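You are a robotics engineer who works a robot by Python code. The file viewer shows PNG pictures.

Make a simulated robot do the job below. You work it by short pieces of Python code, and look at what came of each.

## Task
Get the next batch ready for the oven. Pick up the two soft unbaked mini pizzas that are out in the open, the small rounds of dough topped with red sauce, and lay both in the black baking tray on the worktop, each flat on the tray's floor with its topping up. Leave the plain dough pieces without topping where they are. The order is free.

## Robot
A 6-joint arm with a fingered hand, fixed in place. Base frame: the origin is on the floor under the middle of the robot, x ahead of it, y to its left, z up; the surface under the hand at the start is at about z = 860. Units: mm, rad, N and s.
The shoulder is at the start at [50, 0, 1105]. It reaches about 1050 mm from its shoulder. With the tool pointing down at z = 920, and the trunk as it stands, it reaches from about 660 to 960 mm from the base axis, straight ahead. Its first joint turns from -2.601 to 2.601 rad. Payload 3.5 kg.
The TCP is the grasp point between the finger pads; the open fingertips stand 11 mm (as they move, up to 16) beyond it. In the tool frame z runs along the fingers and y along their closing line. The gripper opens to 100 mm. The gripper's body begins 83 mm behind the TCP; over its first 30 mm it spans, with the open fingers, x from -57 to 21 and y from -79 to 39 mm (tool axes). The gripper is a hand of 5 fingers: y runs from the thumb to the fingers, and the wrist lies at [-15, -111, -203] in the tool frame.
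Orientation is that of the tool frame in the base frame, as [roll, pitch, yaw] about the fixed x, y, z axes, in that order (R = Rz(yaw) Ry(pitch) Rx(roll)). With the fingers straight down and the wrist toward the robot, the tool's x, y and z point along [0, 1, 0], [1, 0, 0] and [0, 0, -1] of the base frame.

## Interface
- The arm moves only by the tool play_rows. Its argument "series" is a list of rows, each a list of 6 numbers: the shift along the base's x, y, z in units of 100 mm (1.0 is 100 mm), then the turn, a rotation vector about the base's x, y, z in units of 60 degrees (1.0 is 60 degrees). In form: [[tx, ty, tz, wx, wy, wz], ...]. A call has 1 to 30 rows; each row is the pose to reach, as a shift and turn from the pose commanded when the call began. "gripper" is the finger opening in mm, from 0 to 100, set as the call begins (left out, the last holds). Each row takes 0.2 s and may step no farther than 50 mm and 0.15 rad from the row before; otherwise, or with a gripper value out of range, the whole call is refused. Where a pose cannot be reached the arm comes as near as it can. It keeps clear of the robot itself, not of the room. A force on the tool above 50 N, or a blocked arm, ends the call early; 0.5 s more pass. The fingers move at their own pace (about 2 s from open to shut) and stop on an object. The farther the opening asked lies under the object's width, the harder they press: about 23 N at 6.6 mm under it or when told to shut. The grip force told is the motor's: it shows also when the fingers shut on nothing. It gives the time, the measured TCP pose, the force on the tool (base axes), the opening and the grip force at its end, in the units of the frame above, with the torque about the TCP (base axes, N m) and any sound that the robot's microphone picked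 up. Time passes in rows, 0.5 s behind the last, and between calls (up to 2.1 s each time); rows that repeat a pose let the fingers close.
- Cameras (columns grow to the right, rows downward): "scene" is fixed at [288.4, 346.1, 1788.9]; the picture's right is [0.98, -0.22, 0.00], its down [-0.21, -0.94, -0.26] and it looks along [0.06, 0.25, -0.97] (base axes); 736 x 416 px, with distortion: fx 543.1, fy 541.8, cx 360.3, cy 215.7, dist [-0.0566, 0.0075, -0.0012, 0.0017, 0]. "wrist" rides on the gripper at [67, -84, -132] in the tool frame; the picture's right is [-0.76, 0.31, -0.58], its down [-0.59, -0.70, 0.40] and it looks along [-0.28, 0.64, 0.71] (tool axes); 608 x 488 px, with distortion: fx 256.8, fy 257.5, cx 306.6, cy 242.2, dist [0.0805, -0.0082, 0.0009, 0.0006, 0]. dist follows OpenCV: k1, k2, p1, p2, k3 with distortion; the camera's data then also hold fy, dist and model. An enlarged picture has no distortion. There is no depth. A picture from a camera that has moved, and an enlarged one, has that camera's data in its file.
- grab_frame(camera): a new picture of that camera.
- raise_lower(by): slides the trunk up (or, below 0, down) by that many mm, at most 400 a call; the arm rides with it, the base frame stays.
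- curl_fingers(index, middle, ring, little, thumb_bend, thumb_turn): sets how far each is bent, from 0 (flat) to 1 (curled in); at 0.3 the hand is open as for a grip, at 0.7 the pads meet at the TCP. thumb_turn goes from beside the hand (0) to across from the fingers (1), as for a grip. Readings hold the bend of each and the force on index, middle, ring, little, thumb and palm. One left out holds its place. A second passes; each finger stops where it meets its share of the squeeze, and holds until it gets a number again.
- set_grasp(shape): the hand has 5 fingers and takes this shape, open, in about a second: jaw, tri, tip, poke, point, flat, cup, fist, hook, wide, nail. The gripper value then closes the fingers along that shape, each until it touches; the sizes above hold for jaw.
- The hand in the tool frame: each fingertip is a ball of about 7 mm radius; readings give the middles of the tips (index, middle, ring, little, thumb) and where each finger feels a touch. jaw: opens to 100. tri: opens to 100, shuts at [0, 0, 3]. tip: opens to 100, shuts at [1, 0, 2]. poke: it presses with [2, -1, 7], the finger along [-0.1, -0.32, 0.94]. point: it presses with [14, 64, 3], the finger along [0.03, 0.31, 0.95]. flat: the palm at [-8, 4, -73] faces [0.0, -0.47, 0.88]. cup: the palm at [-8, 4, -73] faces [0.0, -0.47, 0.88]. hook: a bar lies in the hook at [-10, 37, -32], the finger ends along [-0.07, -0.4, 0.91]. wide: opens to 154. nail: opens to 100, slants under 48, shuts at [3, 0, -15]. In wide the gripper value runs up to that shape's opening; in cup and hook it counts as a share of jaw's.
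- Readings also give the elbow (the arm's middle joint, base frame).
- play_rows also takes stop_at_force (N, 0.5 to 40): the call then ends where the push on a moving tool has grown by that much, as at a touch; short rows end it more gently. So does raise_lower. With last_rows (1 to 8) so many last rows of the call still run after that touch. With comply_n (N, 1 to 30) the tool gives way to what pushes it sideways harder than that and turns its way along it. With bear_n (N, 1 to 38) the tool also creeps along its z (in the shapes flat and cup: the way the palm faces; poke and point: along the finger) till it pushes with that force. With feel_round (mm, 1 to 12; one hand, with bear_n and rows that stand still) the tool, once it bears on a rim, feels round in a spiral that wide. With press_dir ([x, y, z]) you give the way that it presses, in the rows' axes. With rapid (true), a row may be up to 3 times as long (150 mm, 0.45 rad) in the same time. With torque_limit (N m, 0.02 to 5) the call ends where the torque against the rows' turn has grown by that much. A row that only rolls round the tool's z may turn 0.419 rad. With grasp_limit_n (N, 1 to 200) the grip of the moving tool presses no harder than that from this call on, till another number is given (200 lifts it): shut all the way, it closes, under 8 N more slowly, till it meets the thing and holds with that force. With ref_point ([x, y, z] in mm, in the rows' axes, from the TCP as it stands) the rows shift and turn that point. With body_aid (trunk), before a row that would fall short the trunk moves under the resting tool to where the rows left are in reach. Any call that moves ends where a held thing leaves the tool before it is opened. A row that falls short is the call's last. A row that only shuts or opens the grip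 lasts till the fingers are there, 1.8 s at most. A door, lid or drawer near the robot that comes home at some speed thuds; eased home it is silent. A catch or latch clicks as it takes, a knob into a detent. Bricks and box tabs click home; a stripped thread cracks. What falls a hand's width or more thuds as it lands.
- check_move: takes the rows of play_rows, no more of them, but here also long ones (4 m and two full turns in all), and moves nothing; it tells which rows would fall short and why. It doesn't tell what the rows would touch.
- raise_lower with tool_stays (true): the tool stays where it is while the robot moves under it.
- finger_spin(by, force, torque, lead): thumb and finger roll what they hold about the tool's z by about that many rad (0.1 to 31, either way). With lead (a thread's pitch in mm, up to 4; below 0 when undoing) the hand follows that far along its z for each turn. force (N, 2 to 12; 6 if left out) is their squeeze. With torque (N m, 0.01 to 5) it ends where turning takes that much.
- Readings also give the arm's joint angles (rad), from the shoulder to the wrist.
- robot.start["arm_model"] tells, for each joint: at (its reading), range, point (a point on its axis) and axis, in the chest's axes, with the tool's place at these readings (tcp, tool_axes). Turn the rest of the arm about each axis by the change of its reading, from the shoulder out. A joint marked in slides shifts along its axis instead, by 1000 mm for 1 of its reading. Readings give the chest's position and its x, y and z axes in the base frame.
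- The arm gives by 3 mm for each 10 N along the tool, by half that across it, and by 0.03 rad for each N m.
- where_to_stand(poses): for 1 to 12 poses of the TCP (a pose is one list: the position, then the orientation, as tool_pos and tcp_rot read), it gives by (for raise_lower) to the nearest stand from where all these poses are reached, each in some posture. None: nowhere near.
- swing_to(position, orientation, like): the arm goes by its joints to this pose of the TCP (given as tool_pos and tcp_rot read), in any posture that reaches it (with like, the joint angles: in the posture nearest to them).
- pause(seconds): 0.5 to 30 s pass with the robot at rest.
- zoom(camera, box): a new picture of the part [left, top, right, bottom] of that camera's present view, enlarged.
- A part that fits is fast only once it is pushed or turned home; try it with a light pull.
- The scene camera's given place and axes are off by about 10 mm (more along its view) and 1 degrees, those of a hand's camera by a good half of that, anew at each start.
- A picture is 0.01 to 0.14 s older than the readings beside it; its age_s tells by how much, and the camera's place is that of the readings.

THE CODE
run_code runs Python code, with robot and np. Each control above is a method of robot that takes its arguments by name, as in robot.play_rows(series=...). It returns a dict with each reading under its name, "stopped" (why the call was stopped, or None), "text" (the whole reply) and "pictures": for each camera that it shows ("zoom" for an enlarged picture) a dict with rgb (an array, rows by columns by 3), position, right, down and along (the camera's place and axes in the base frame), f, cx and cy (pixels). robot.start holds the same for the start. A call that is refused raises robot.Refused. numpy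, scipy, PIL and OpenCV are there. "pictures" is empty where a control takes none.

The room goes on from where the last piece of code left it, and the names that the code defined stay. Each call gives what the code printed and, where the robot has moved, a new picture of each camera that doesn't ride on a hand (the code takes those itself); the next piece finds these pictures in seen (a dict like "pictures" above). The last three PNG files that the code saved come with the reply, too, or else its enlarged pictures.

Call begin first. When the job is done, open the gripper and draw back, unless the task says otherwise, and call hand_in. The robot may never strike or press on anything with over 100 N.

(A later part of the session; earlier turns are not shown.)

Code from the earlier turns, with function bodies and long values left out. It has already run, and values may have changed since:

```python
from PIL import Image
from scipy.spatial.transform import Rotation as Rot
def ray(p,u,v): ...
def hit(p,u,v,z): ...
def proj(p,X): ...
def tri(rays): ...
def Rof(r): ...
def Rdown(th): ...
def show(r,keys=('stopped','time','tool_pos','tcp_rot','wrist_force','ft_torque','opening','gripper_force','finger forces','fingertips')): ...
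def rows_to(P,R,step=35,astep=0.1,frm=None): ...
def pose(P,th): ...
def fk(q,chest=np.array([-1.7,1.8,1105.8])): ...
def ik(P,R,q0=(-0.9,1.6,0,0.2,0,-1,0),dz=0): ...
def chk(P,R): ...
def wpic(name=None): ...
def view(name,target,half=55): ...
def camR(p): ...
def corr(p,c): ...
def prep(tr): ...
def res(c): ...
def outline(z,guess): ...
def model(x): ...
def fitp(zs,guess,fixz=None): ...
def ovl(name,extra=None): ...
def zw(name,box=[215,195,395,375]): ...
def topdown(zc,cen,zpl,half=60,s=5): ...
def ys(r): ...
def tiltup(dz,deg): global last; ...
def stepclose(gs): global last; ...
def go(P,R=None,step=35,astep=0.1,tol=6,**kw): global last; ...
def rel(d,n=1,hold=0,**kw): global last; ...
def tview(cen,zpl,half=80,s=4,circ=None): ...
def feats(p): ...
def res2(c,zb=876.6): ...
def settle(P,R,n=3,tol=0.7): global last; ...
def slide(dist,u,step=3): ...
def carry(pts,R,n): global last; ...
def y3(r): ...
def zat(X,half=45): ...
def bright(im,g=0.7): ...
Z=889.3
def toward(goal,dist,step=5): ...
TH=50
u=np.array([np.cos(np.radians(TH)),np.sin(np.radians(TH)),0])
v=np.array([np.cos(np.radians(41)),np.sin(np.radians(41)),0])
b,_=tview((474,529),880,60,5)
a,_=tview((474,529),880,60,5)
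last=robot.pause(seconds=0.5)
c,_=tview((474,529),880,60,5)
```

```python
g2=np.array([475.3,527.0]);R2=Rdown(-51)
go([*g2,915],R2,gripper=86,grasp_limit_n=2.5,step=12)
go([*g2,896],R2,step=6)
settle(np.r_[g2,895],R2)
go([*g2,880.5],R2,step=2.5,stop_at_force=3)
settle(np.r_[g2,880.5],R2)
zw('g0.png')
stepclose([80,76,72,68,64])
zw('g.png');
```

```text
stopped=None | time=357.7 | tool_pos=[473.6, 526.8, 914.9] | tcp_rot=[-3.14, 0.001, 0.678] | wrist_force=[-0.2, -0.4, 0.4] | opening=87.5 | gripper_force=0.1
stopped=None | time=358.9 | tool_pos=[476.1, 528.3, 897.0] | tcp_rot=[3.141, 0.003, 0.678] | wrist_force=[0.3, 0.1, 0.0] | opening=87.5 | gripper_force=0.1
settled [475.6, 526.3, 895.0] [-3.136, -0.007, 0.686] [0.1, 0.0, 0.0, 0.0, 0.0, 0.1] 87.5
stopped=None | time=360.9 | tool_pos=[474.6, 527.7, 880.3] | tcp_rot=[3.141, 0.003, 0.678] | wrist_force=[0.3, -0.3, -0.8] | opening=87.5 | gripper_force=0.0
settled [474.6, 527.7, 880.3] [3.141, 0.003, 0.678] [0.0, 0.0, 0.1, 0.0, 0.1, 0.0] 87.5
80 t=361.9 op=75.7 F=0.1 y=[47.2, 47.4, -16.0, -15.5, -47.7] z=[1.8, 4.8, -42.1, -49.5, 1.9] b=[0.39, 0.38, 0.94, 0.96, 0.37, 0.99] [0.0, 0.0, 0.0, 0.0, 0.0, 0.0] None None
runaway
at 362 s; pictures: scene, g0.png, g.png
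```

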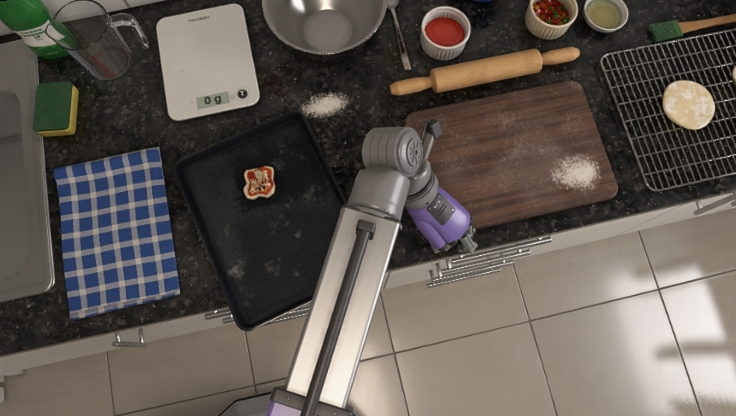

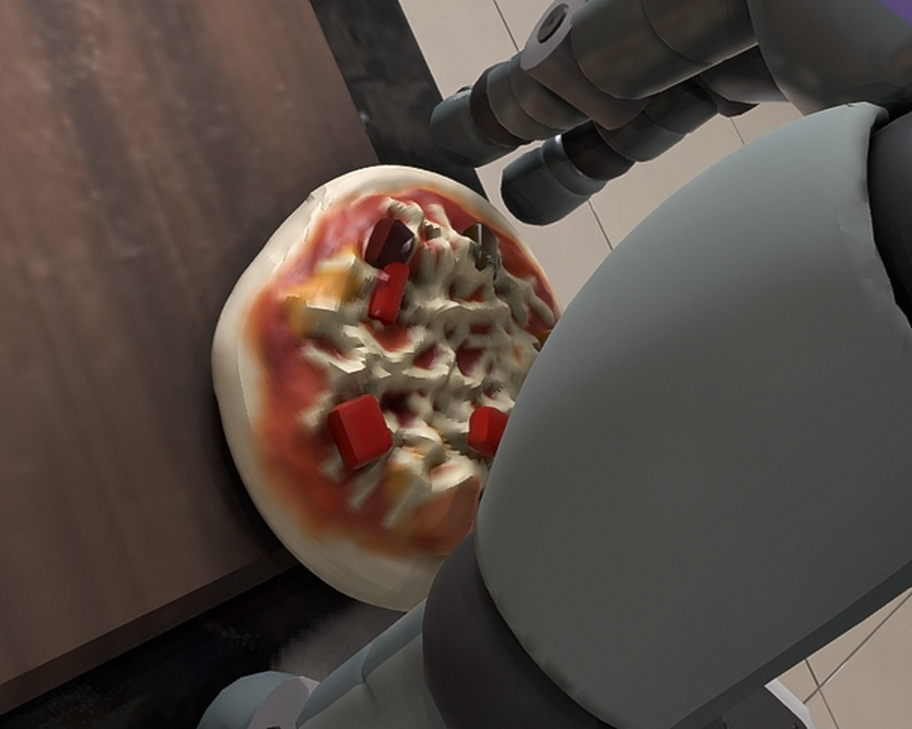

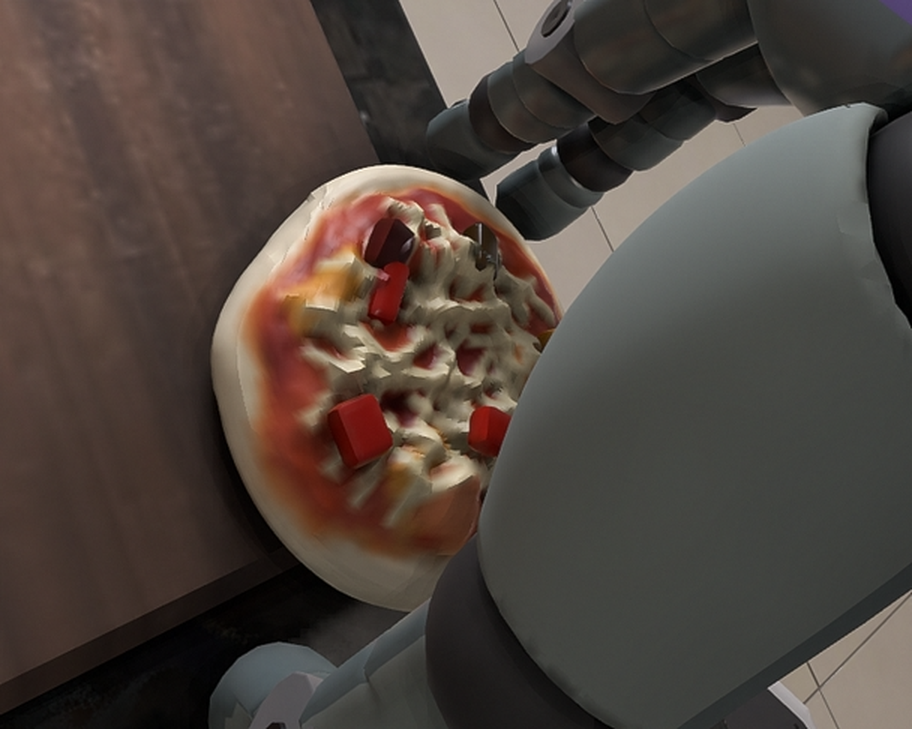

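```python
def gap(r):
    t=r['fingertips'];return (t[0][1]+t[1][1])/2-t[4][1]-14.5
def stepclose(gs):
    global last
    for g in gs:
        last=robot.play_rows(series=[[0]*6],gripper=g)
        print(g,'gap %.1f'%gap(last),y3(last),last.get('touch'),last['stopped'])
        if gap(last)<g-3.5: print('runaway');return False
    return True
stepclose([75,71,67,63])
zw('g.png');
```

```text
75 gap 76.1 t=362.4 op=77.1 F=0.1 tips=[[9.0, 44.5, 3.0], [-9.4, 45.2, 4.8], [0.1, -45.7, 2.7]] b=[0.4, 0.4, 0.94, 0.96, 0.38, 0.99] ff=[0.0, 0.0, 0.1, 0.0, 0.0, 0.0] None None
71 gap 72.0 t=363.3 op=72.3 F=0.0 tips=[[9.0, 42.9, 4.5], [-9.4, 42.7, 3.7], [0.3, -43.7, 2.5]] b=[0.41, 0.41, 0.93, 0.96, 0.41, 0.99] ff=[0.0, 0.0, 0.0, 0.1, 0.0, 0.0] None None
67 gap 67.1 t=364.3 op=68.5 F=0.0 tips=[[9.3, 40.2, 3.9], [-8.2, 39.5, 4.0], [-0.3, -41.7, 3.1]] b=[0.43, 0.44, 0.94, 0.96, 0.43, 0.99] ff=[0.1, 0.0, 0.0, 0.1, 0.0, 0.0] None None
63 gap 60.8 t=365.2 op=62.5 F=1.3 tips=[[9.3, 40.2, 3.9], [-9.0, 37.6, 3.9], [-0.2, -36.4, 2.8]] b=[0.44, 0.46, 0.95, 0.97, 0.45, 1.0] ff=[0.0, 0.1, 0.1, 0.1, 0.3, 0.0] None None
at 365 s; pictures: scene, g.png
```

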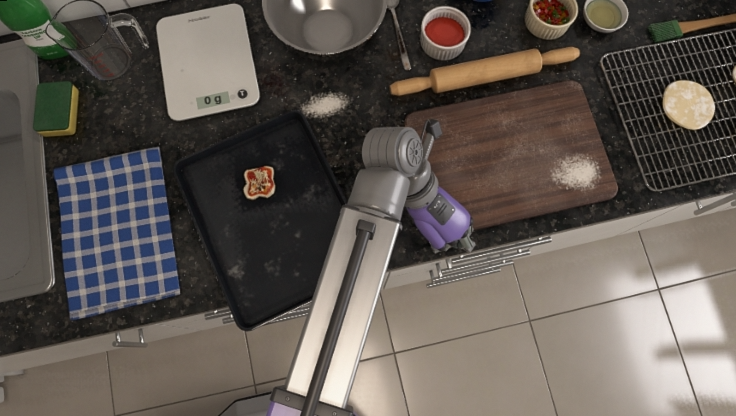

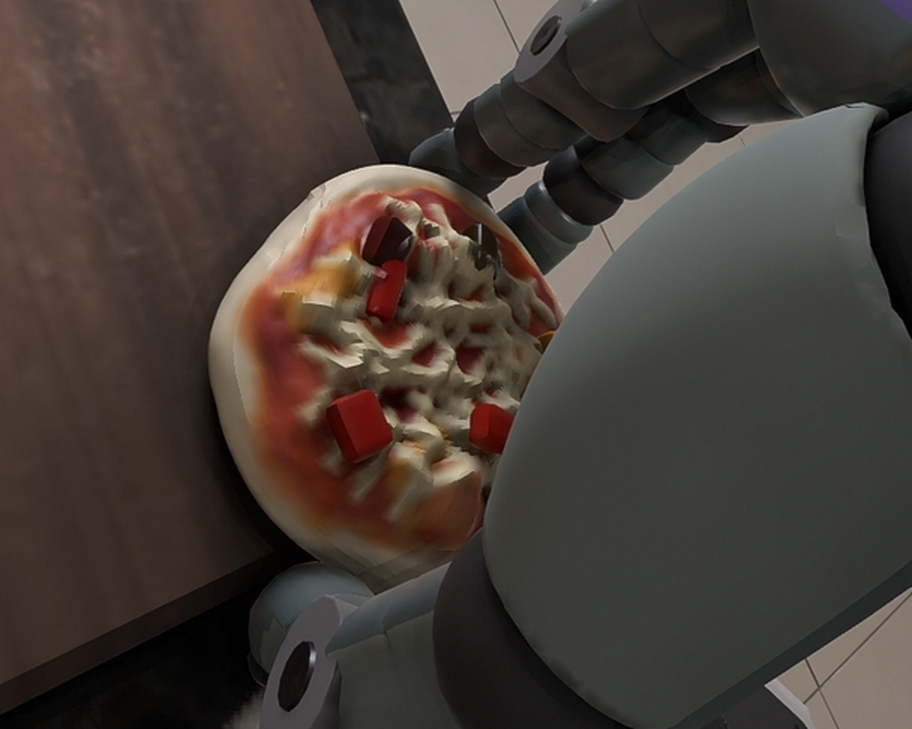

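```python
rel([-1.8,-1.8,0],1,0,gripper=59);print(gap(last),y3(last))
if gap(last)>56: stepclose([55])
last=robot.curl_fingers(little=0.96);print('freeze',gap(last),y3(last),last.get('touch'))
last=robot.pause(seconds=1);print(gap(last),y3(last),last.get('touch'))
zw('g.png');
```

```text
None [472.5, 526.1, 881.5] [3.141, 0.001, 0.678] F [0.6, 1.1, -1.1] op 60.5 2.3 [0.1, 0.0, 0.0, 0.1, 0.1, 0.0] None 
57.099999999999994 t=365.8 op=60.5 F=2.3 tips=[[8.7, 38.4, 3.5], [-8.6, 35.2, 3.6], [-0.4, -34.8, 2.8]] b=[0.44, 0.48, 0.97, 0.99, 0.46, 1.0] ff=[0.1, 0.0, 0.0, 0.1, 0.1, 0.0]
55 gap 56.6 t=366.2 op=60.6 F=2.7 tips=[[8.7, 38.4, 3.5], [-9.3, 34.3, 4.6], [-0.4, -34.8, 2.8]] b=[0.44, 0.48, 0.97, 0.99, 0.47, 1.0] ff=[0.0, 0.1, 0.1, 0.1, 0.1, 0.1] None None
freeze 56.64999999999999 t=367.1 op=57.5 F=0.1 tips=[[8.7, 38.4, 3.5], [-9.3, 34.3, 4.6], [-0.4, -34.8, 2.8]] b=[0.44, 0.48, 0.97, 0.99, 0.47, 1.0] ff=[0.0, 0.0, 0.0, 0.1, 0.0, 0.1] None
56.64999999999999 t=368.1 op=57.8 F=0.1 tips=[[8.7, 38.4, 3.5], [-9.3, 34.3, 4.6], [-0.4, -34.8, 2.8]] b=[0.44, 0.48, 0.97, 0.99, 0.47, 1.0] ff=[0.1, 0.1, 0.0, 0.0, 0.0, 0.0] None
at 368 s; pictures: scene, g.png
```

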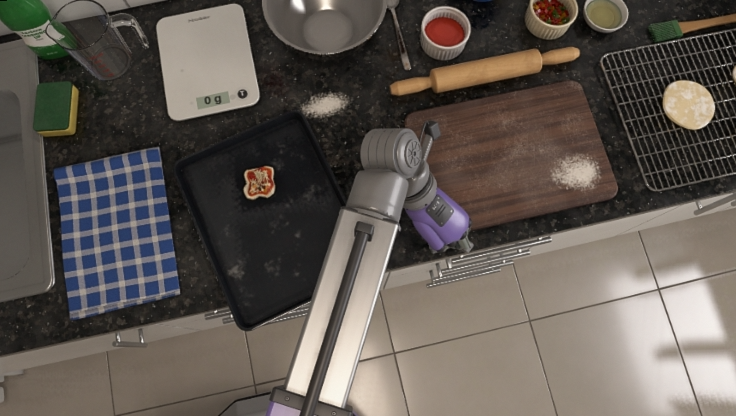

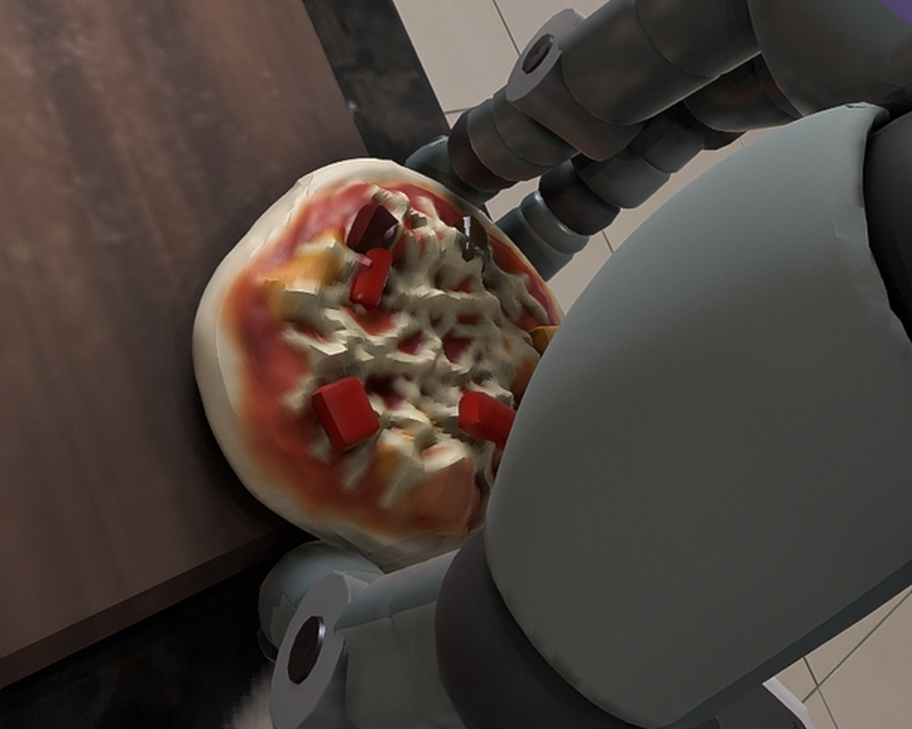

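```python
rel([0,0,14],6,0);print(gap(last),y3(last))
zw('g.png');
```

```text
None [474.3, 526.7, 893.8] [3.141, 0.003, 0.678] F [0.2, -0.5, -0.7] op 57.3 0.0 [0.0, 0.0, 0.1, 0.0, 0.0, 0.0] None 
56.64999999999999 t=369.6 op=57.3 F=0.0 tips=[[8.7, 38.4, 3.5], [-9.3, 34.3, 4.6], [-0.4, -34.8, 2.8]] b=[0.44, 0.48, 0.97, 0.99, 0.47, 1.0] ff=[0.0, 0.0, 0.1, 0.0, 0.0, 0.0]
at 370 s; pictures: scene, g.png
```

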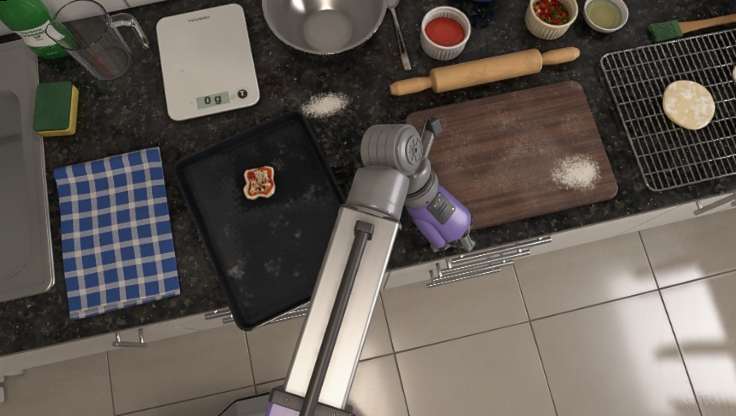

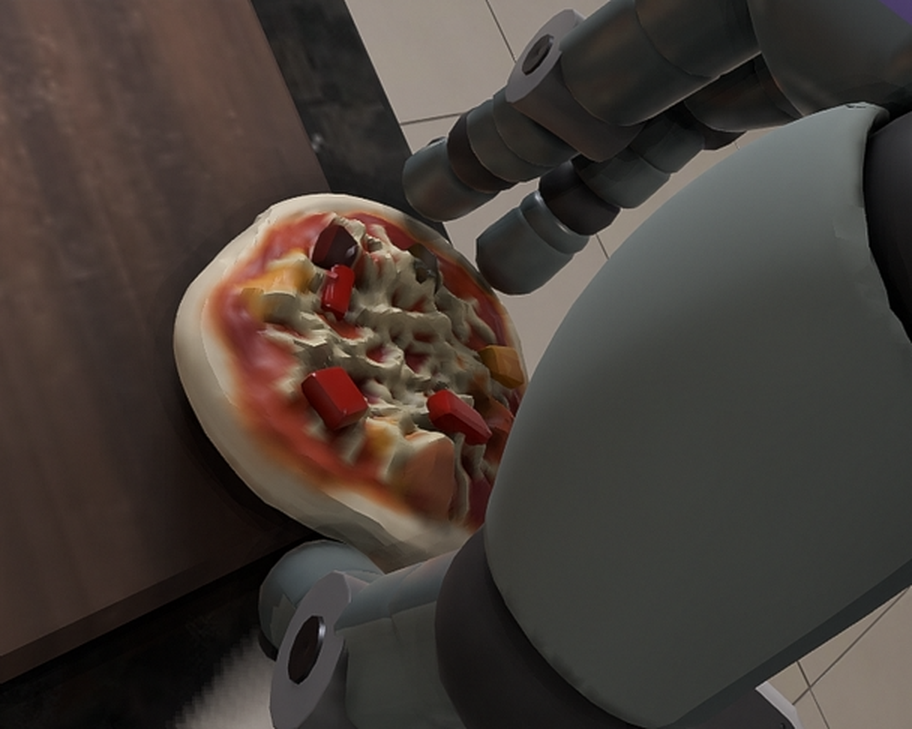

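```python
a,_=tview((474,529),882,60,5);Image.fromarray(a).save('m.png')
z=robot.zoom(camera='scene',box=[410,205,500,260])['pictures']['zoom'];Image.fromarray(bright(z['rgb'])).save('z0.png')
```

```text
at 370 s; pictures: m.png, z0.png
```

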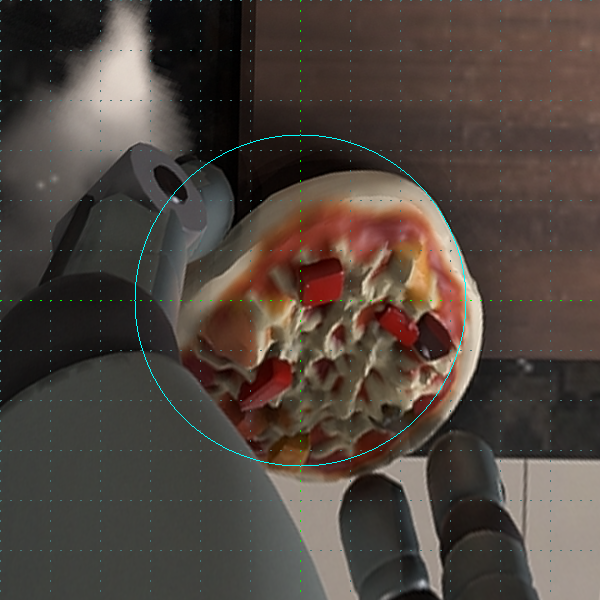

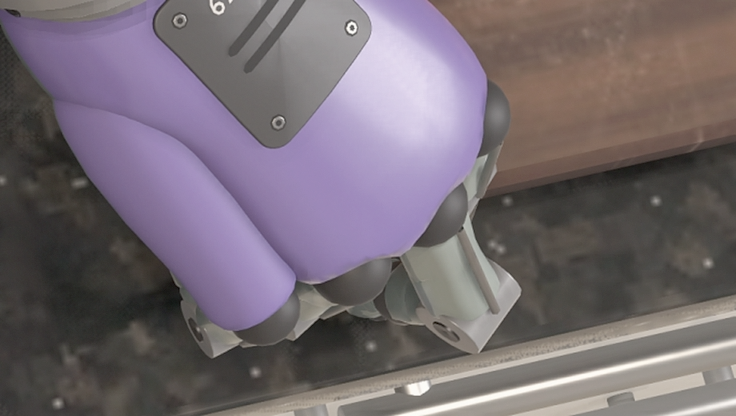

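```python
rel([0,0,0],1,0,gripper=90)
last=robot.pause(seconds=0.5)
zw('g.png')
go([468,532,935],Rdown(-50),step=15);last=robot.pause(seconds=0.5)
c,zc_=tview((474,529),880,60,5)
go([470,530,940],Rdown(10));go([495,520,940],Rdown(55));last=robot.pause(seconds=0.5)
a,za_=tview((474,529),880,60,5)
Image.fromarray(np.hstack([a,c])).save('m.png')
Image.fromarray(bright(zat([476,527,882],50)['rgb'])).save('z0.png')
```

```text
None [474.3, 526.7, 893.8] [3.141, 0.003, 0.678] F [0.5, 0.8, -1.0] op 91.2 0.2 [0.0, 0.1, 0.1, 0.0, 0.1, 0.1] None 
stopped=None | time=372.4 | tool_pos=[467.6, 531.2, 935.1] | tcp_rot=[3.137, -0.001, 0.7] | wrist_force=[0.3, -0.8, -0.3] | opening=91.6 | gripper_force=0.0
stopped=None | time=375.6 | tool_pos=[470.1, 529.4, 938.3] | tcp_rot=[3.141, 0.004, 1.749] | wrist_force=[0.2, -0.4, 0.4] | opening=91.6 | gripper_force=0.1
stopped=None | time=377.8 | tool_pos=[493.6, 521.8, 941.9] | tcp_rot=[-3.14, -0.003, 2.523] | wrist_force=[-0.3, 0.2, -0.1] | opening=91.6 | gripper_force=0.1
at 378 s; pictures: scene, g.png, m.png, z0.png
```

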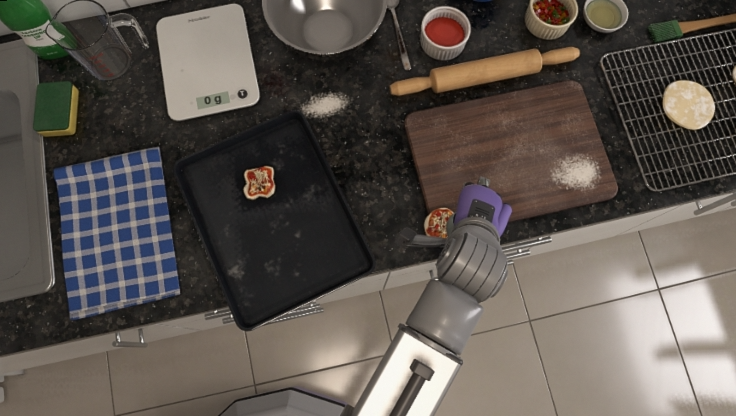

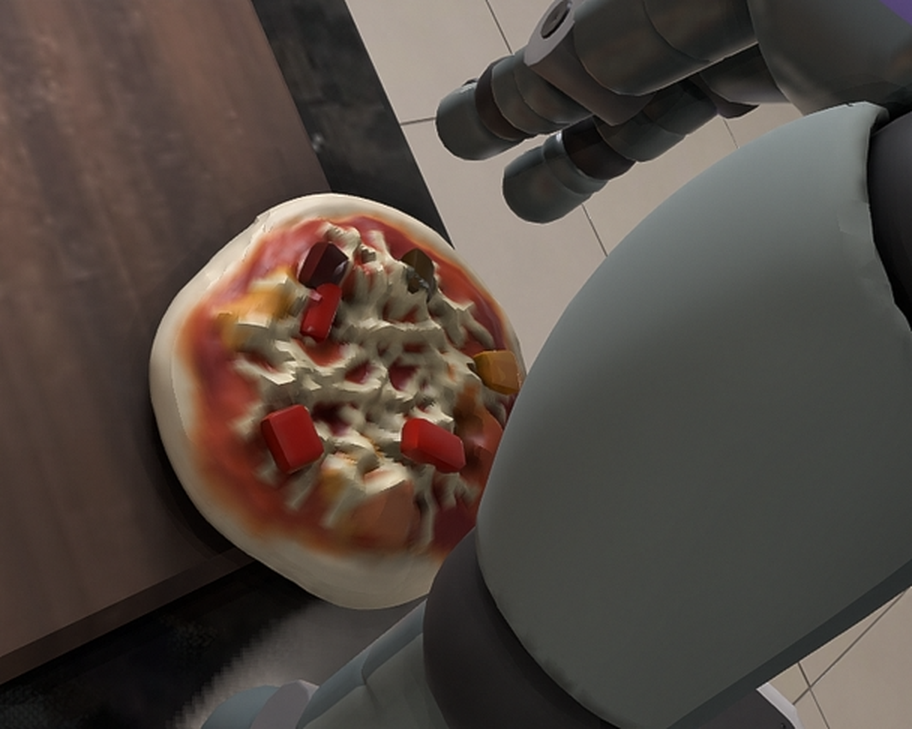

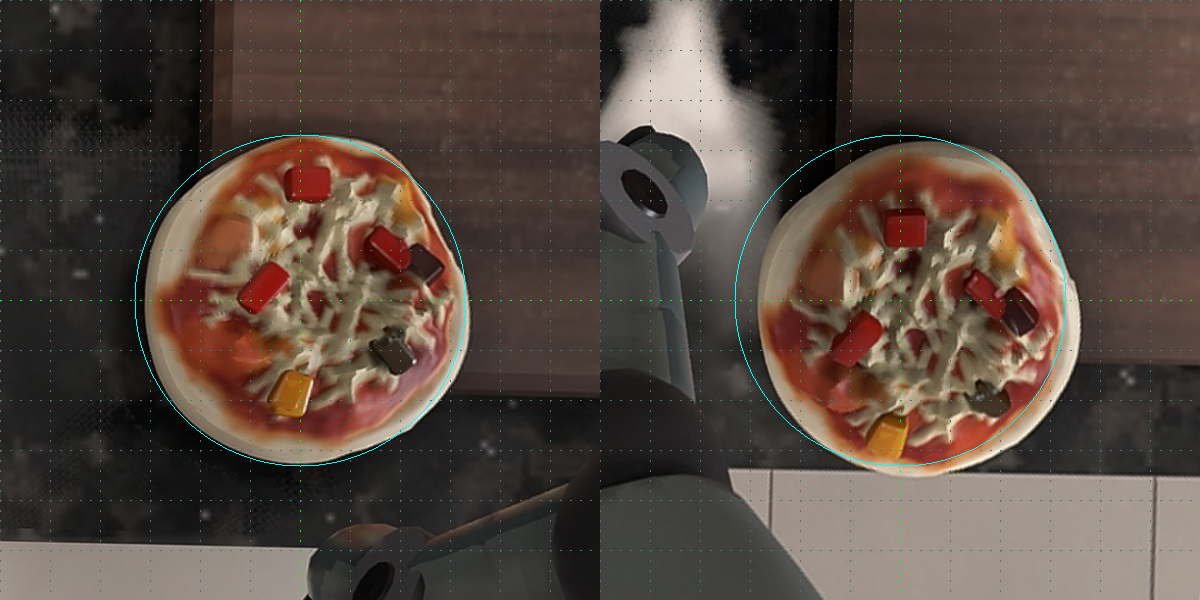

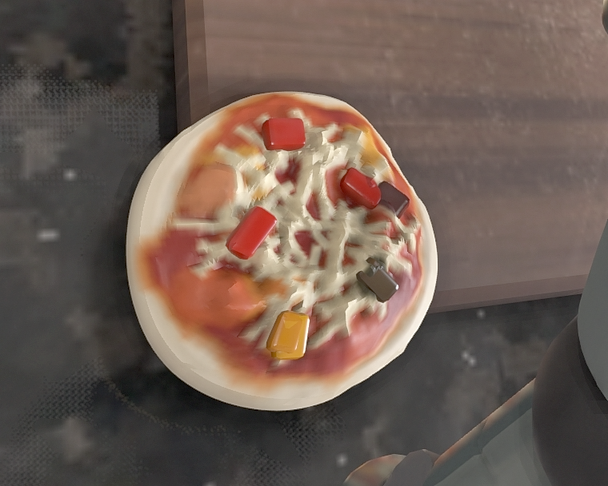

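```python
TH=47;u=np.array([np.cos(np.radians(TH)),np.sin(np.radians(TH)),0])
go([477,528.5,905],Rdown(TH),gripper=82,step=15,grasp_limit_n=2.5)
go([477,528.5,894],Rdown(TH),step=5)
settle(np.array([476,528,889.5]),Rdown(TH))
toward(np.array([459.0,516.0,Z]),25,2.5)
a,_=tview((474,529),880,60,5)
rel(u*11+[0,0,1.5],3,0)
go([473,526,930],Rdown(TH),gripper=92,step=15)
go([495,520,940],Rdown(55));last=robot.pause(seconds=0.5)
a,_=tview((474,529),880,60,5)
go([470,530,940],Rdown(10));go([465,530,935],Rdown(-50));last=robot.pause(seconds=0.5)
c,_=tview((474,529),880,60,5)
Image.fromarray(np.hstack([a,c])).save('m.png')
```

```text
stopped=None | time=379.3 | tool_pos=[477.8, 528.5, 905.2] | tcp_rot=[-3.14, -0.004, 2.398] | wrist_force=[-0.1, -1.0, 0.5] | opening=84.1 | gripper_force=0.1
stopped=None | time=380.5 | tool_pos=[476.5, 526.1, 892.8] | tcp_rot=[-3.141, 0.004, 2.392] | wrist_force=[0.0, -0.1, -0.3] | opening=78.4 | gripper_force=0.0
settled [475.0, 528.0, 889.8] [3.14, -0.007, 2.384] [0.1, 0.0, 0.1, 0.0, 0.0, 0.0] 78.4
None [459.7, 515.9, 890.6] [3.14, -0.007, 2.384] F [0.8, 1.0, 0.1] op 79.1 0.0 [0.0, 0.0, 0.0, 0.1, 0.0, 0.1] None 
None [469.1, 522.9, 892.2] [3.14, -0.007, 2.384] F [-0.7, -0.2, 0.3] op 82.3 0.2 [0.0, 0.0, 0.1, 0.0, 0.0, 0.0] None 
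stopped=None | time=385.9 | tool_pos=[471.3, 525.5, 929.8] | tcp_rot=[3.138, -0.002, 2.392] | wrist_force=[0.4, 0.3, 0.0] | opening=92.8 | gripper_force=0.1
stopped=None | time=386.8 | tool_pos=[496.1, 521.1, 938.8] | tcp_rot=[3.141, 0.003, 2.532] | wrist_force=[-0.4, -1.2, -0.6] | opening=92.8 | gripper_force=0.2
stopped=None | time=389.3 | tool_pos=[468.9, 528.8, 941.2] | tcp_rot=[-3.139, -0.007, 1.745] | wrist_force=[-0.2, 0.1, -0.7] | opening=92.8 | gripper_force=0.2
stopped=None | time=391.9 | tool_pos=[464.9, 530.2, 934.9] | tcp_rot=[-3.141, 0.002, 0.698] | wrist_force=[-0.2, 0.1, -0.7] | opening=92.8 | gripper_force=0.2
at 392 s; pictures: scene, m.png
```

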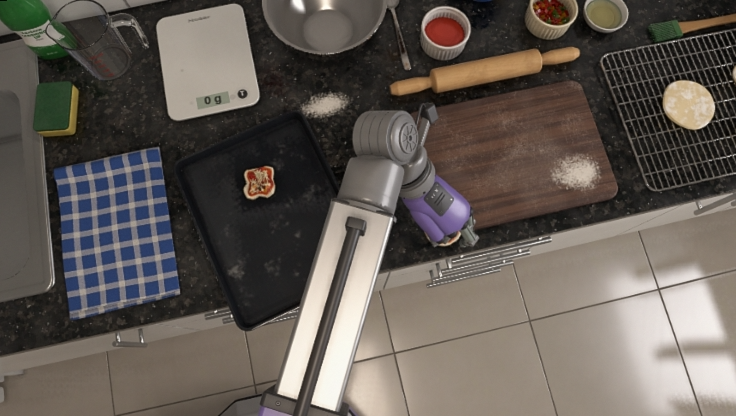

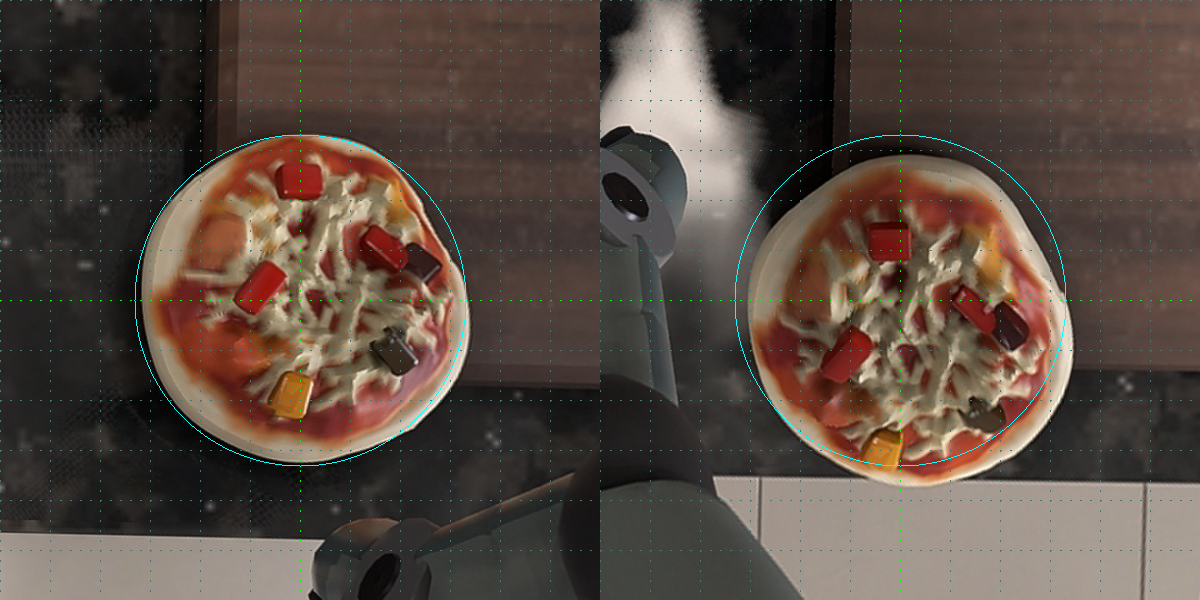

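```python
g2=np.array([473.3,525.3]);R2=Rdown(-50)*Rot.from_rotvec([np.radians(2),0,0])
go([*g2,915],R2,gripper=86,grasp_limit_n=4,step=12)
go([*g2,896],R2,step=6)
settle(np.r_[g2,895],R2)
go([*g2,877],R2,step=2.5,stop_at_force=3)
settle(np.r_[g2,877],R2)
zw('g0.png')
if stepclose([78,73,68,64,60,56]): pass
last=robot.curl_fingers(little=0.96);print('freeze',gap(last),y3(last),last.get('touch'))
zw('g.png');
```

```text
stopped=None | time=393.2 | tool_pos=[472.1, 526.0, 913.6] | tcp_rot=[-3.105, 0.0, 0.701] | wrist_force=[0.6, -0.1, -0.6] | opening=88.9 | gripper_force=0.0
stopped=None | time=394.2 | tool_pos=[474.0, 526.1, 896.0] | tcp_rot=[-3.105, 0.0, 0.701] | wrist_force=[-0.8, 0.0, 0.6] | opening=85.9 | gripper_force=0.0
settled [473.7, 526.1, 895.4] [-3.11, -0.001, 0.698] [0.0, 0.1, 0.0, 0.0, 0.0, 0.0] 85.9
stopped=None | time=397.8 | tool_pos=[473.6, 523.7, 877.8] | tcp_rot=[-3.11, -0.001, 0.698] | wrist_force=[0.6, 0.3, 0.3] | opening=85.9 | gripper_force=0.0
settled [472.3, 527.7, 877.1] [-3.11, 0.001, 0.701] [0.1, 0.0, 0.0, 0.1, 0.0, 0.0] 85.9
78 gap 77.5 t=400.5 op=77.5 F=0.1 tips=[[8.3, 45.6, 3.1], [-8.2, 45.9, 3.4], [-1.3, -46.2, 2.9]] b=[0.39, 0.39, 0.94, 0.96, 0.39, 0.99] ff=[0.1, 0.1, 0.0, 0.1, 0.0, 0.0] None None
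73 gap 72.1 t=401.1 op=73.6 F=0.2 tips=[[8.9, 42.6, 2.4], [-8.7, 42.6, 3.7], [0.0, -44.0, 2.5]] b=[0.41, 0.41, 0.94, 0.96, 0.4, 0.99] ff=[0.0, 0.0, 0.0, 0.0, 0.2, 0.1] None None
68 gap 68.9 t=402.1 op=68.5 F=0.2 tips=[[9.0, 41.5, 4.0], [-8.9, 40.1, 4.3], [0.1, -42.6, 2.6]] b=[0.42, 0.43, 0.94, 0.96, 0.43, 0.99] ff=[0.0, 0.1, 0.1, 0.0, 0.0, 0.0] None None
64 gap 60.4 t=402.8 op=64.0 F=0.1 tips=[[9.3, 37.9, 3.2], [-8.8, 38.5, 4.0], [-0.2, -36.7, 2.6]] b=[0.44, 0.46, 0.94, 0.96, 0.44, 0.99] ff=[0.1, 0.0, 0.0, 0.0, 0.0, 0.0] None None
runaway
freeze 64.85 t=404.0 op=64.4 F=0.1 tips=[[8.9, 39.8, 4.5], [-9.8, 38.7, 3.9], [-0.1, -40.1, 2.2]] b=[0.44, 0.45, 0.94, 0.98, 0.45, 0.99] ff=[0.0, 0.0, 0.0, 0.0, 0.0, 0.1] None
at 404 s; pictures: scene, g0.png, g.png
```

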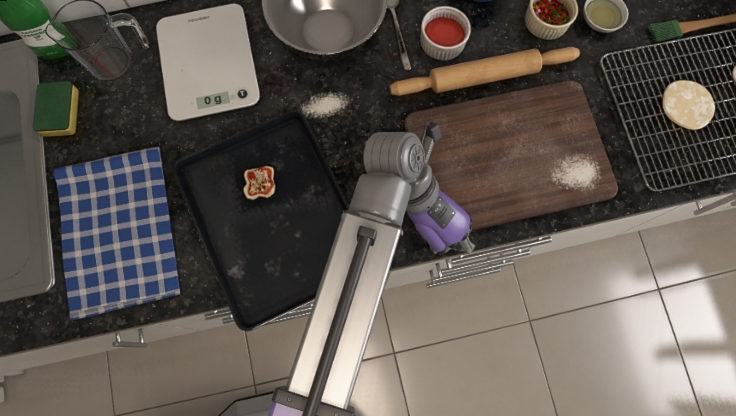

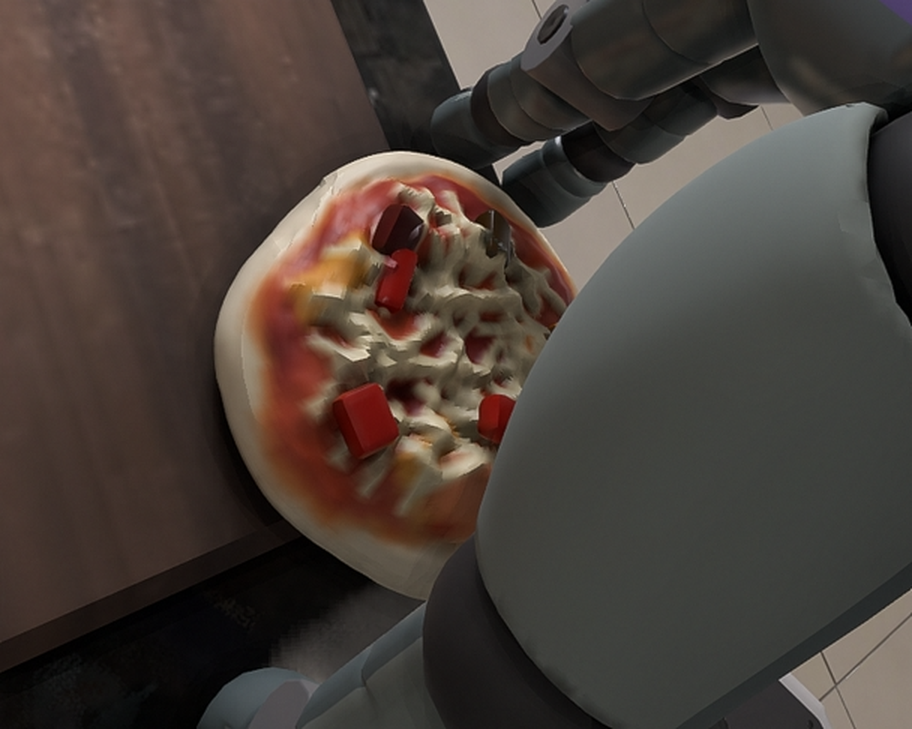

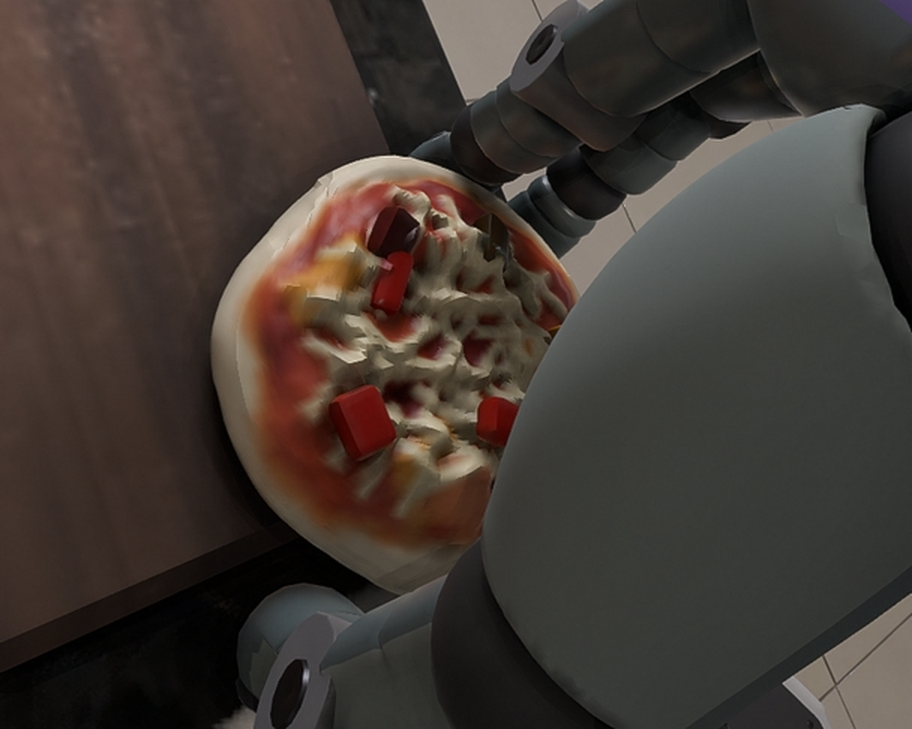

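```python
rel([0.7,-2.2,0],1,1)
def stepclose(gs,tol=6):
    global last
    for g in gs:
        last=robot.play_rows(series=[[0]*6],gripper=g)
        print(g,'gap %.1f'%gap(last),y3(last),last.get('touch'),last['stopped'])
        if gap(last)<g-tol: print('runaway');return False
    return True
stepclose([60,56.5,53])
last=robot.curl_fingers(little=0.96);print('freeze',gap(last),y3(last),last.get('touch'),last['tool_pos'])
zw('g.png');
```

```text
None [474.9, 522.7, 876.3] [-3.11, 0.001, 0.701] F [0.4, 0.4, 0.3] op 64.4 0.0 [0.0, 0.0, 0.0, 0.1, 0.0, 0.1] None 
60 gap 57.6 t=405.6 op=60.6 F=0.2 tips=[[8.0, 38.1, 4.1], [-8.8, 35.3, 4.3], [-0.4, -35.4, 2.9]] b=[0.45, 0.47, 0.94, 0.97, 0.46, 1.0] ff=[0.1, 0.0, 0.0, 0.0, 0.0, 0.0] None None
56.5 gap 54.0 t=406.4 op=55.6 F=2.2 tips=[[9.1, 33.3, 4.2], [-8.5, 33.6, 4.4], [-0.6, -35.0, 2.6]] b=[0.48, 0.48, 0.94, 0.96, 0.47, 1.0] ff=[0.1, 0.0, 0.2, 0.1, 0.1, 0.0] None None
53 gap 51.1 t=407.1 op=50.8 F=0.5 tips=[[9.2, 32.4, 4.1], [-9.3, 30.6, 3.9], [-1.1, -34.1, 3.0]] b=[0.5, 0.51, 0.96, 0.98, 0.49, 1.0] ff=[0.2, 0.0, 0.1, 0.0, 0.1, 0.0] None None
freeze 50.900000000000006 t=408.1 op=51.2 F=0.1 tips=[[9.2, 32.4, 4.1], [-9.3, 30.6, 3.9], [0.3, -33.9, 3.3]] b=[0.5, 0.51, 0.95, 0.99, 0.5, 1.0] ff=[0.1, 0.0, 0.0, 0.0, 0.4, 0.0] [None, None, None, None, [5.8, -28.5, 1.8]] [474.8, 522.8, 876.3]
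at 408 s; pictures: scene, g.png
```

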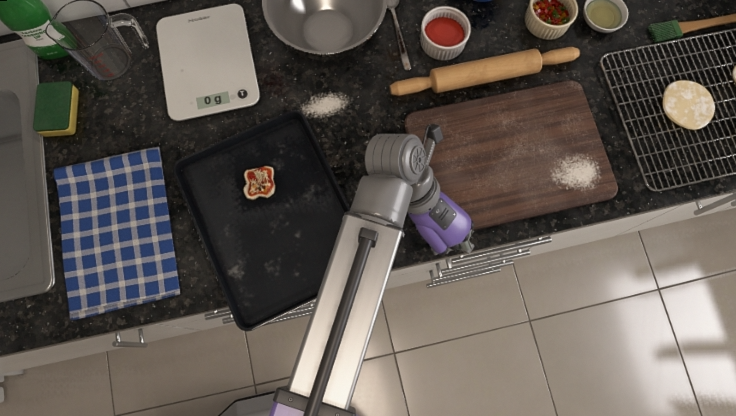

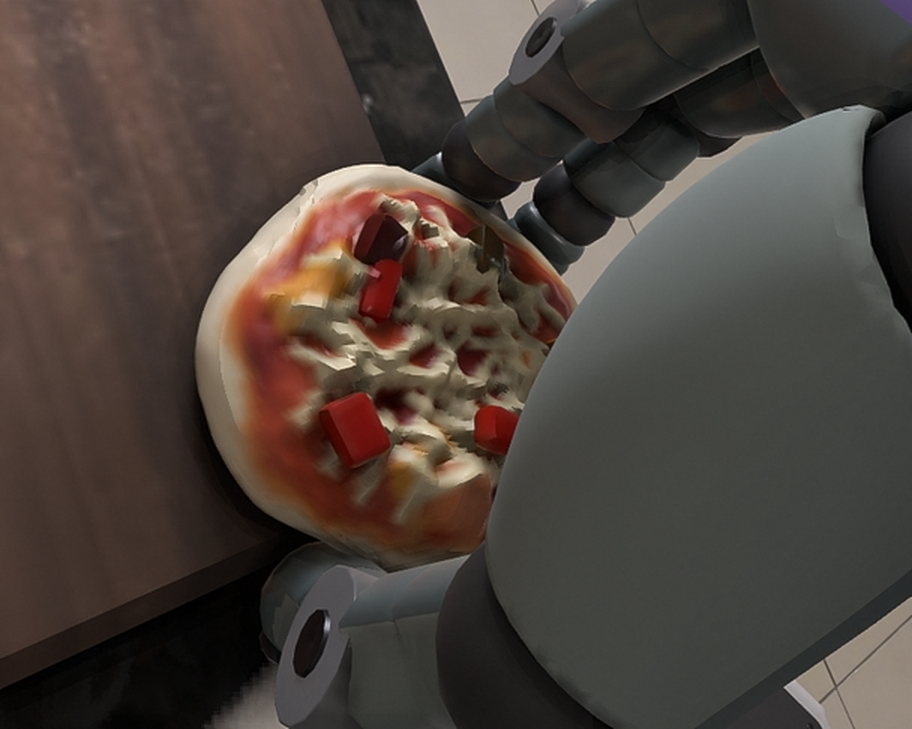

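```python
rel([-0.5,0,10],5,0);print(gap(last),y3(last))
zw('g.png');
```

```text
None [473.2, 524.2, 886.1] [-3.111, 0.001, 0.698] F [0.3, -0.5, -1.3] op 50.7 0.1 [0.0, 0.0, 0.1, 0.0, 0.0, 0.0] None 
50.55 t=409.5 op=50.7 F=0.1 tips=[[9.0, 31.7, 3.6], [-9.3, 30.6, 3.9], [0.3, -33.9, 3.3]] b=[0.51, 0.51, 0.95, 0.98, 0.5, 1.0] ff=[0.0, 0.0, 0.1, 0.0, 0.0, 0.0]
at 410 s; pictures: scene, g.png
```

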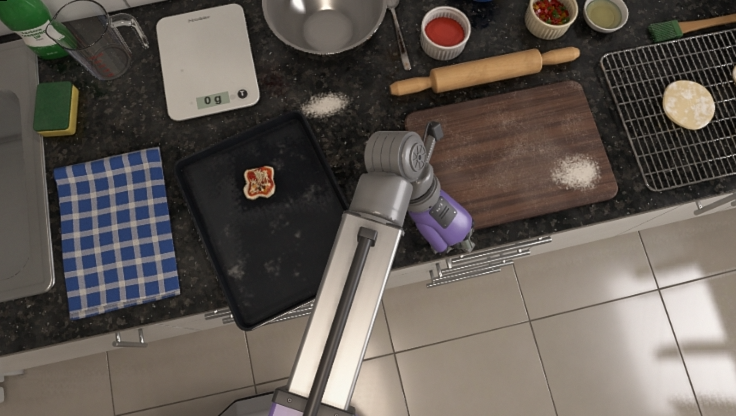

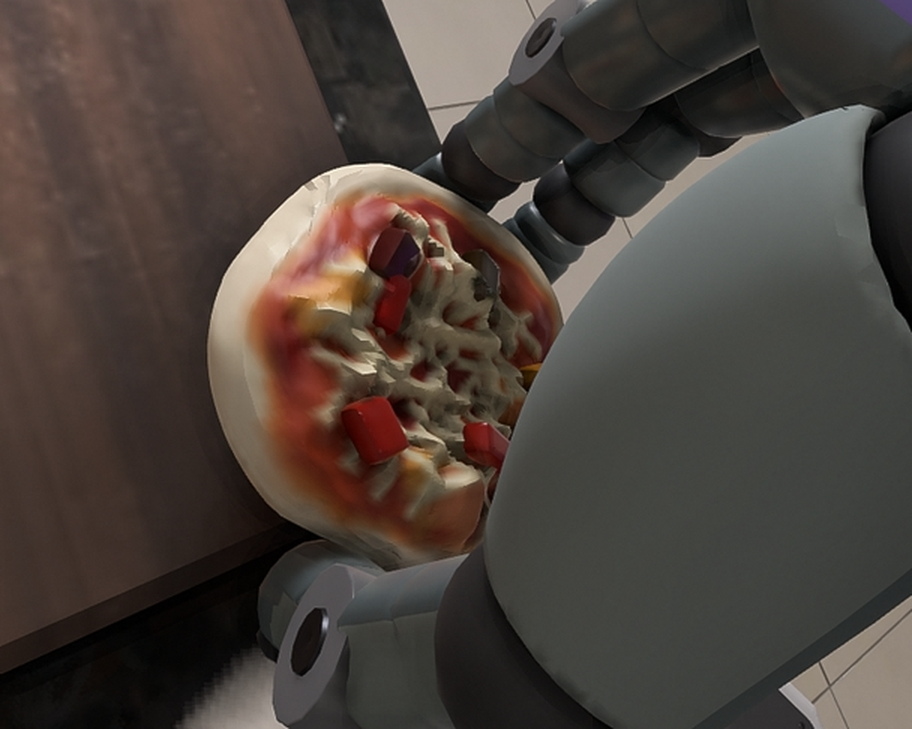

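```python
rel([2,2,9],4,0);print(gap(last),y3(last))
zw('g0.png');
last=robot.pause(seconds=1.0);print(last['stopped'],gap(last))
zw('g.png');
z=robot.zoom(camera='scene',box=[410,205,500,260])['pictures']['zoom'];Image.fromarray(bright(z['rgb'])).save('z0.png')
```

```text
None [476.0, 527.2, 895.2] [-3.111, 0.003, 0.699] F [0.0, 0.2, -1.0] op 50.7 0.0 [0.0, 0.0, 0.1, 0.0, 0.1, 0.0] None 
50.55 t=410.8 op=50.7 F=0.0 tips=[[9.0, 31.7, 3.6], [-9.3, 30.6, 3.9], [0.3, -33.9, 3.3]] b=[0.51, 0.51, 0.95, 0.98, 0.5, 1.0] ff=[0.0, 0.0, 0.1, 0.0, 0.1, 0.0]
None 50.55
at 412 s; pictures: scene, g0.png, g.png, z0.png
```

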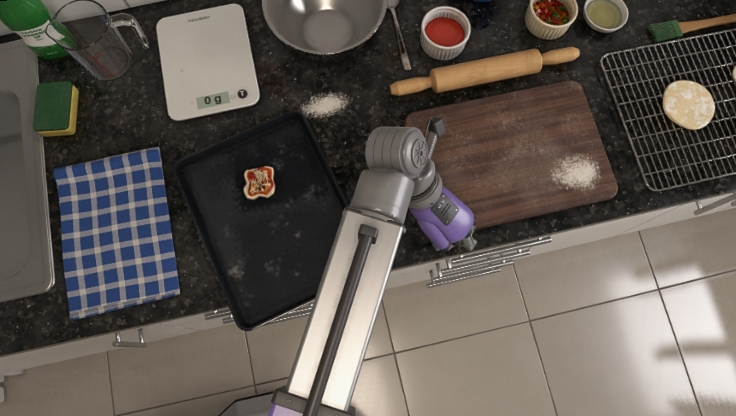

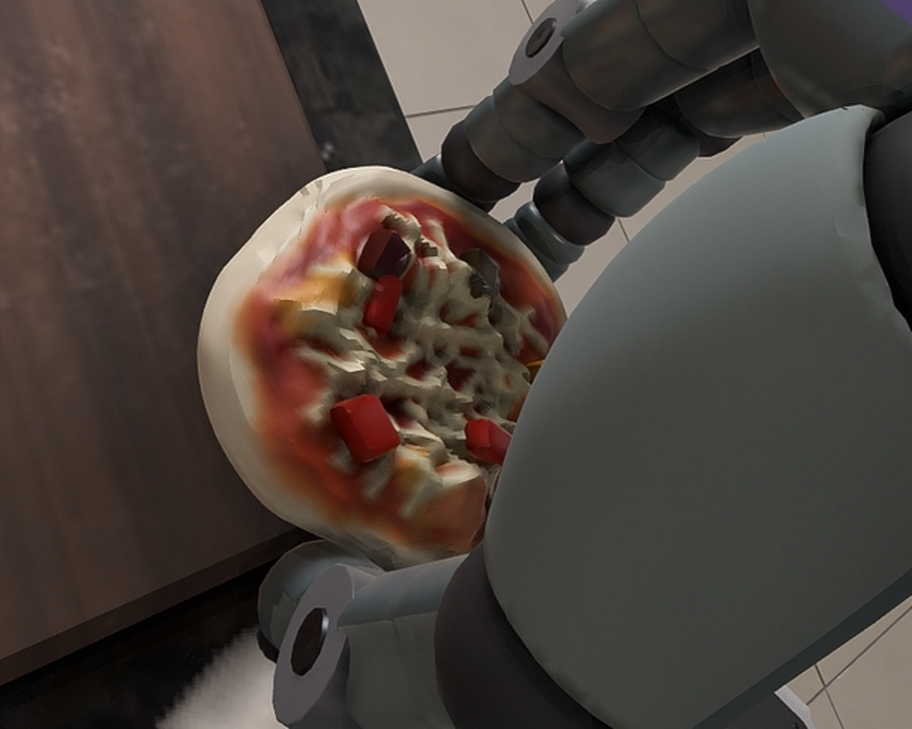

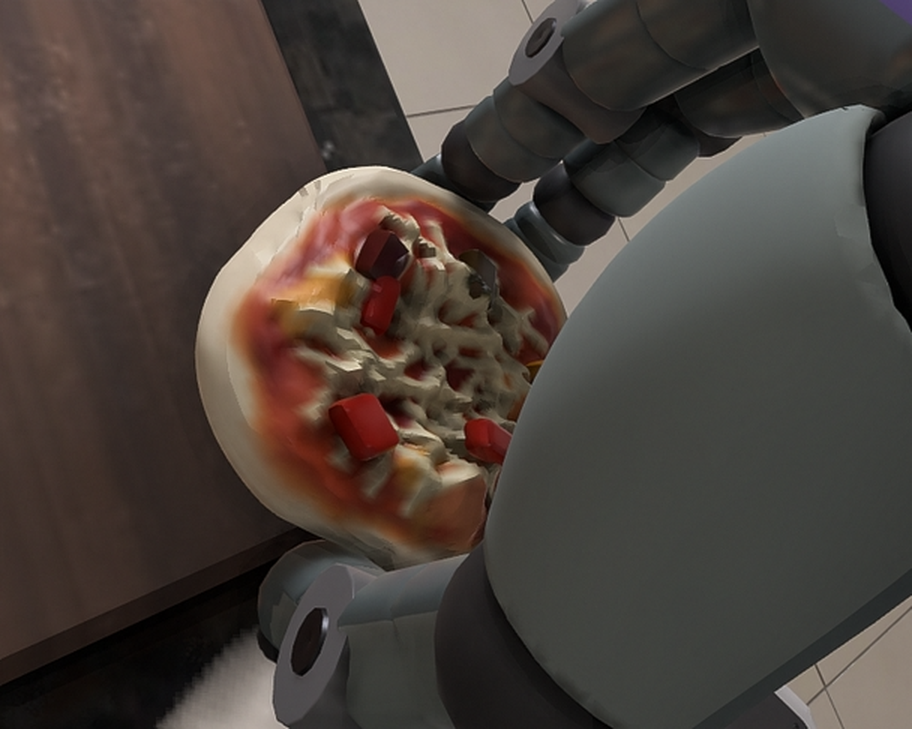

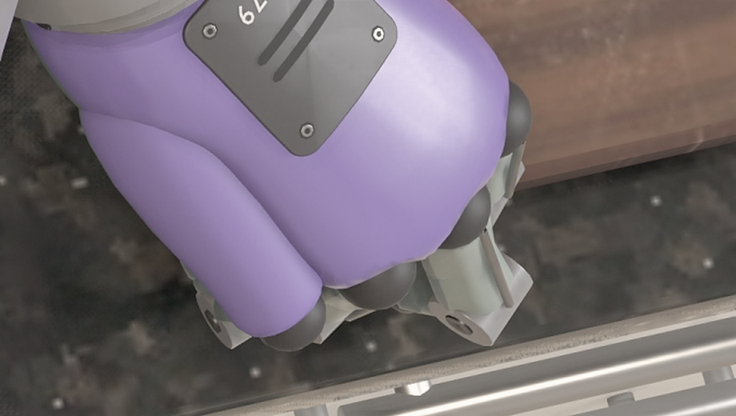

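```python
carry([[460,555,917],[290,588,919],[210,584,892]],Rdown(-20)*Rot.from_rotvec([np.radians(1),0,0]),18)
print(gap(last),y3(last))
zw('g.png');
```

```text
stopped=None | time=416.4 | tool_pos=[208.2, 583.0, 894.0] | tcp_rot=[-3.119, -0.006, 1.213] | wrist_force=[1.2, 0.1, -0.9] | ft_torque=[0.0, 0.02, 0.0] | opening=50.7 | gripper_force=0.0 | finger forces=[0.1, 0.1, 0.0, 0.0, 0.0, 0.0] | fingertips=[[9.0, 31.7, 3.6], [-9.3, 30.6, 3.9], [-24.4, -17.0, -41.5], [-31.3, -19.5, -51.4], [0.3, -33.9, 3.3]]
50.55 t=416.4 op=50.7 F=0.0 tips=[[9.0, 31.7, 3.6], [-9.3, 30.6, 3.9], [0.3, -33.9, 3.3]] b=[0.51, 0.51, 0.95, 0.98, 0.5, 1.0] ff=[0.1, 0.1, 0.0, 0.0, 0.0, 0.0]
at 416 s; pictures: scene, g.png
```

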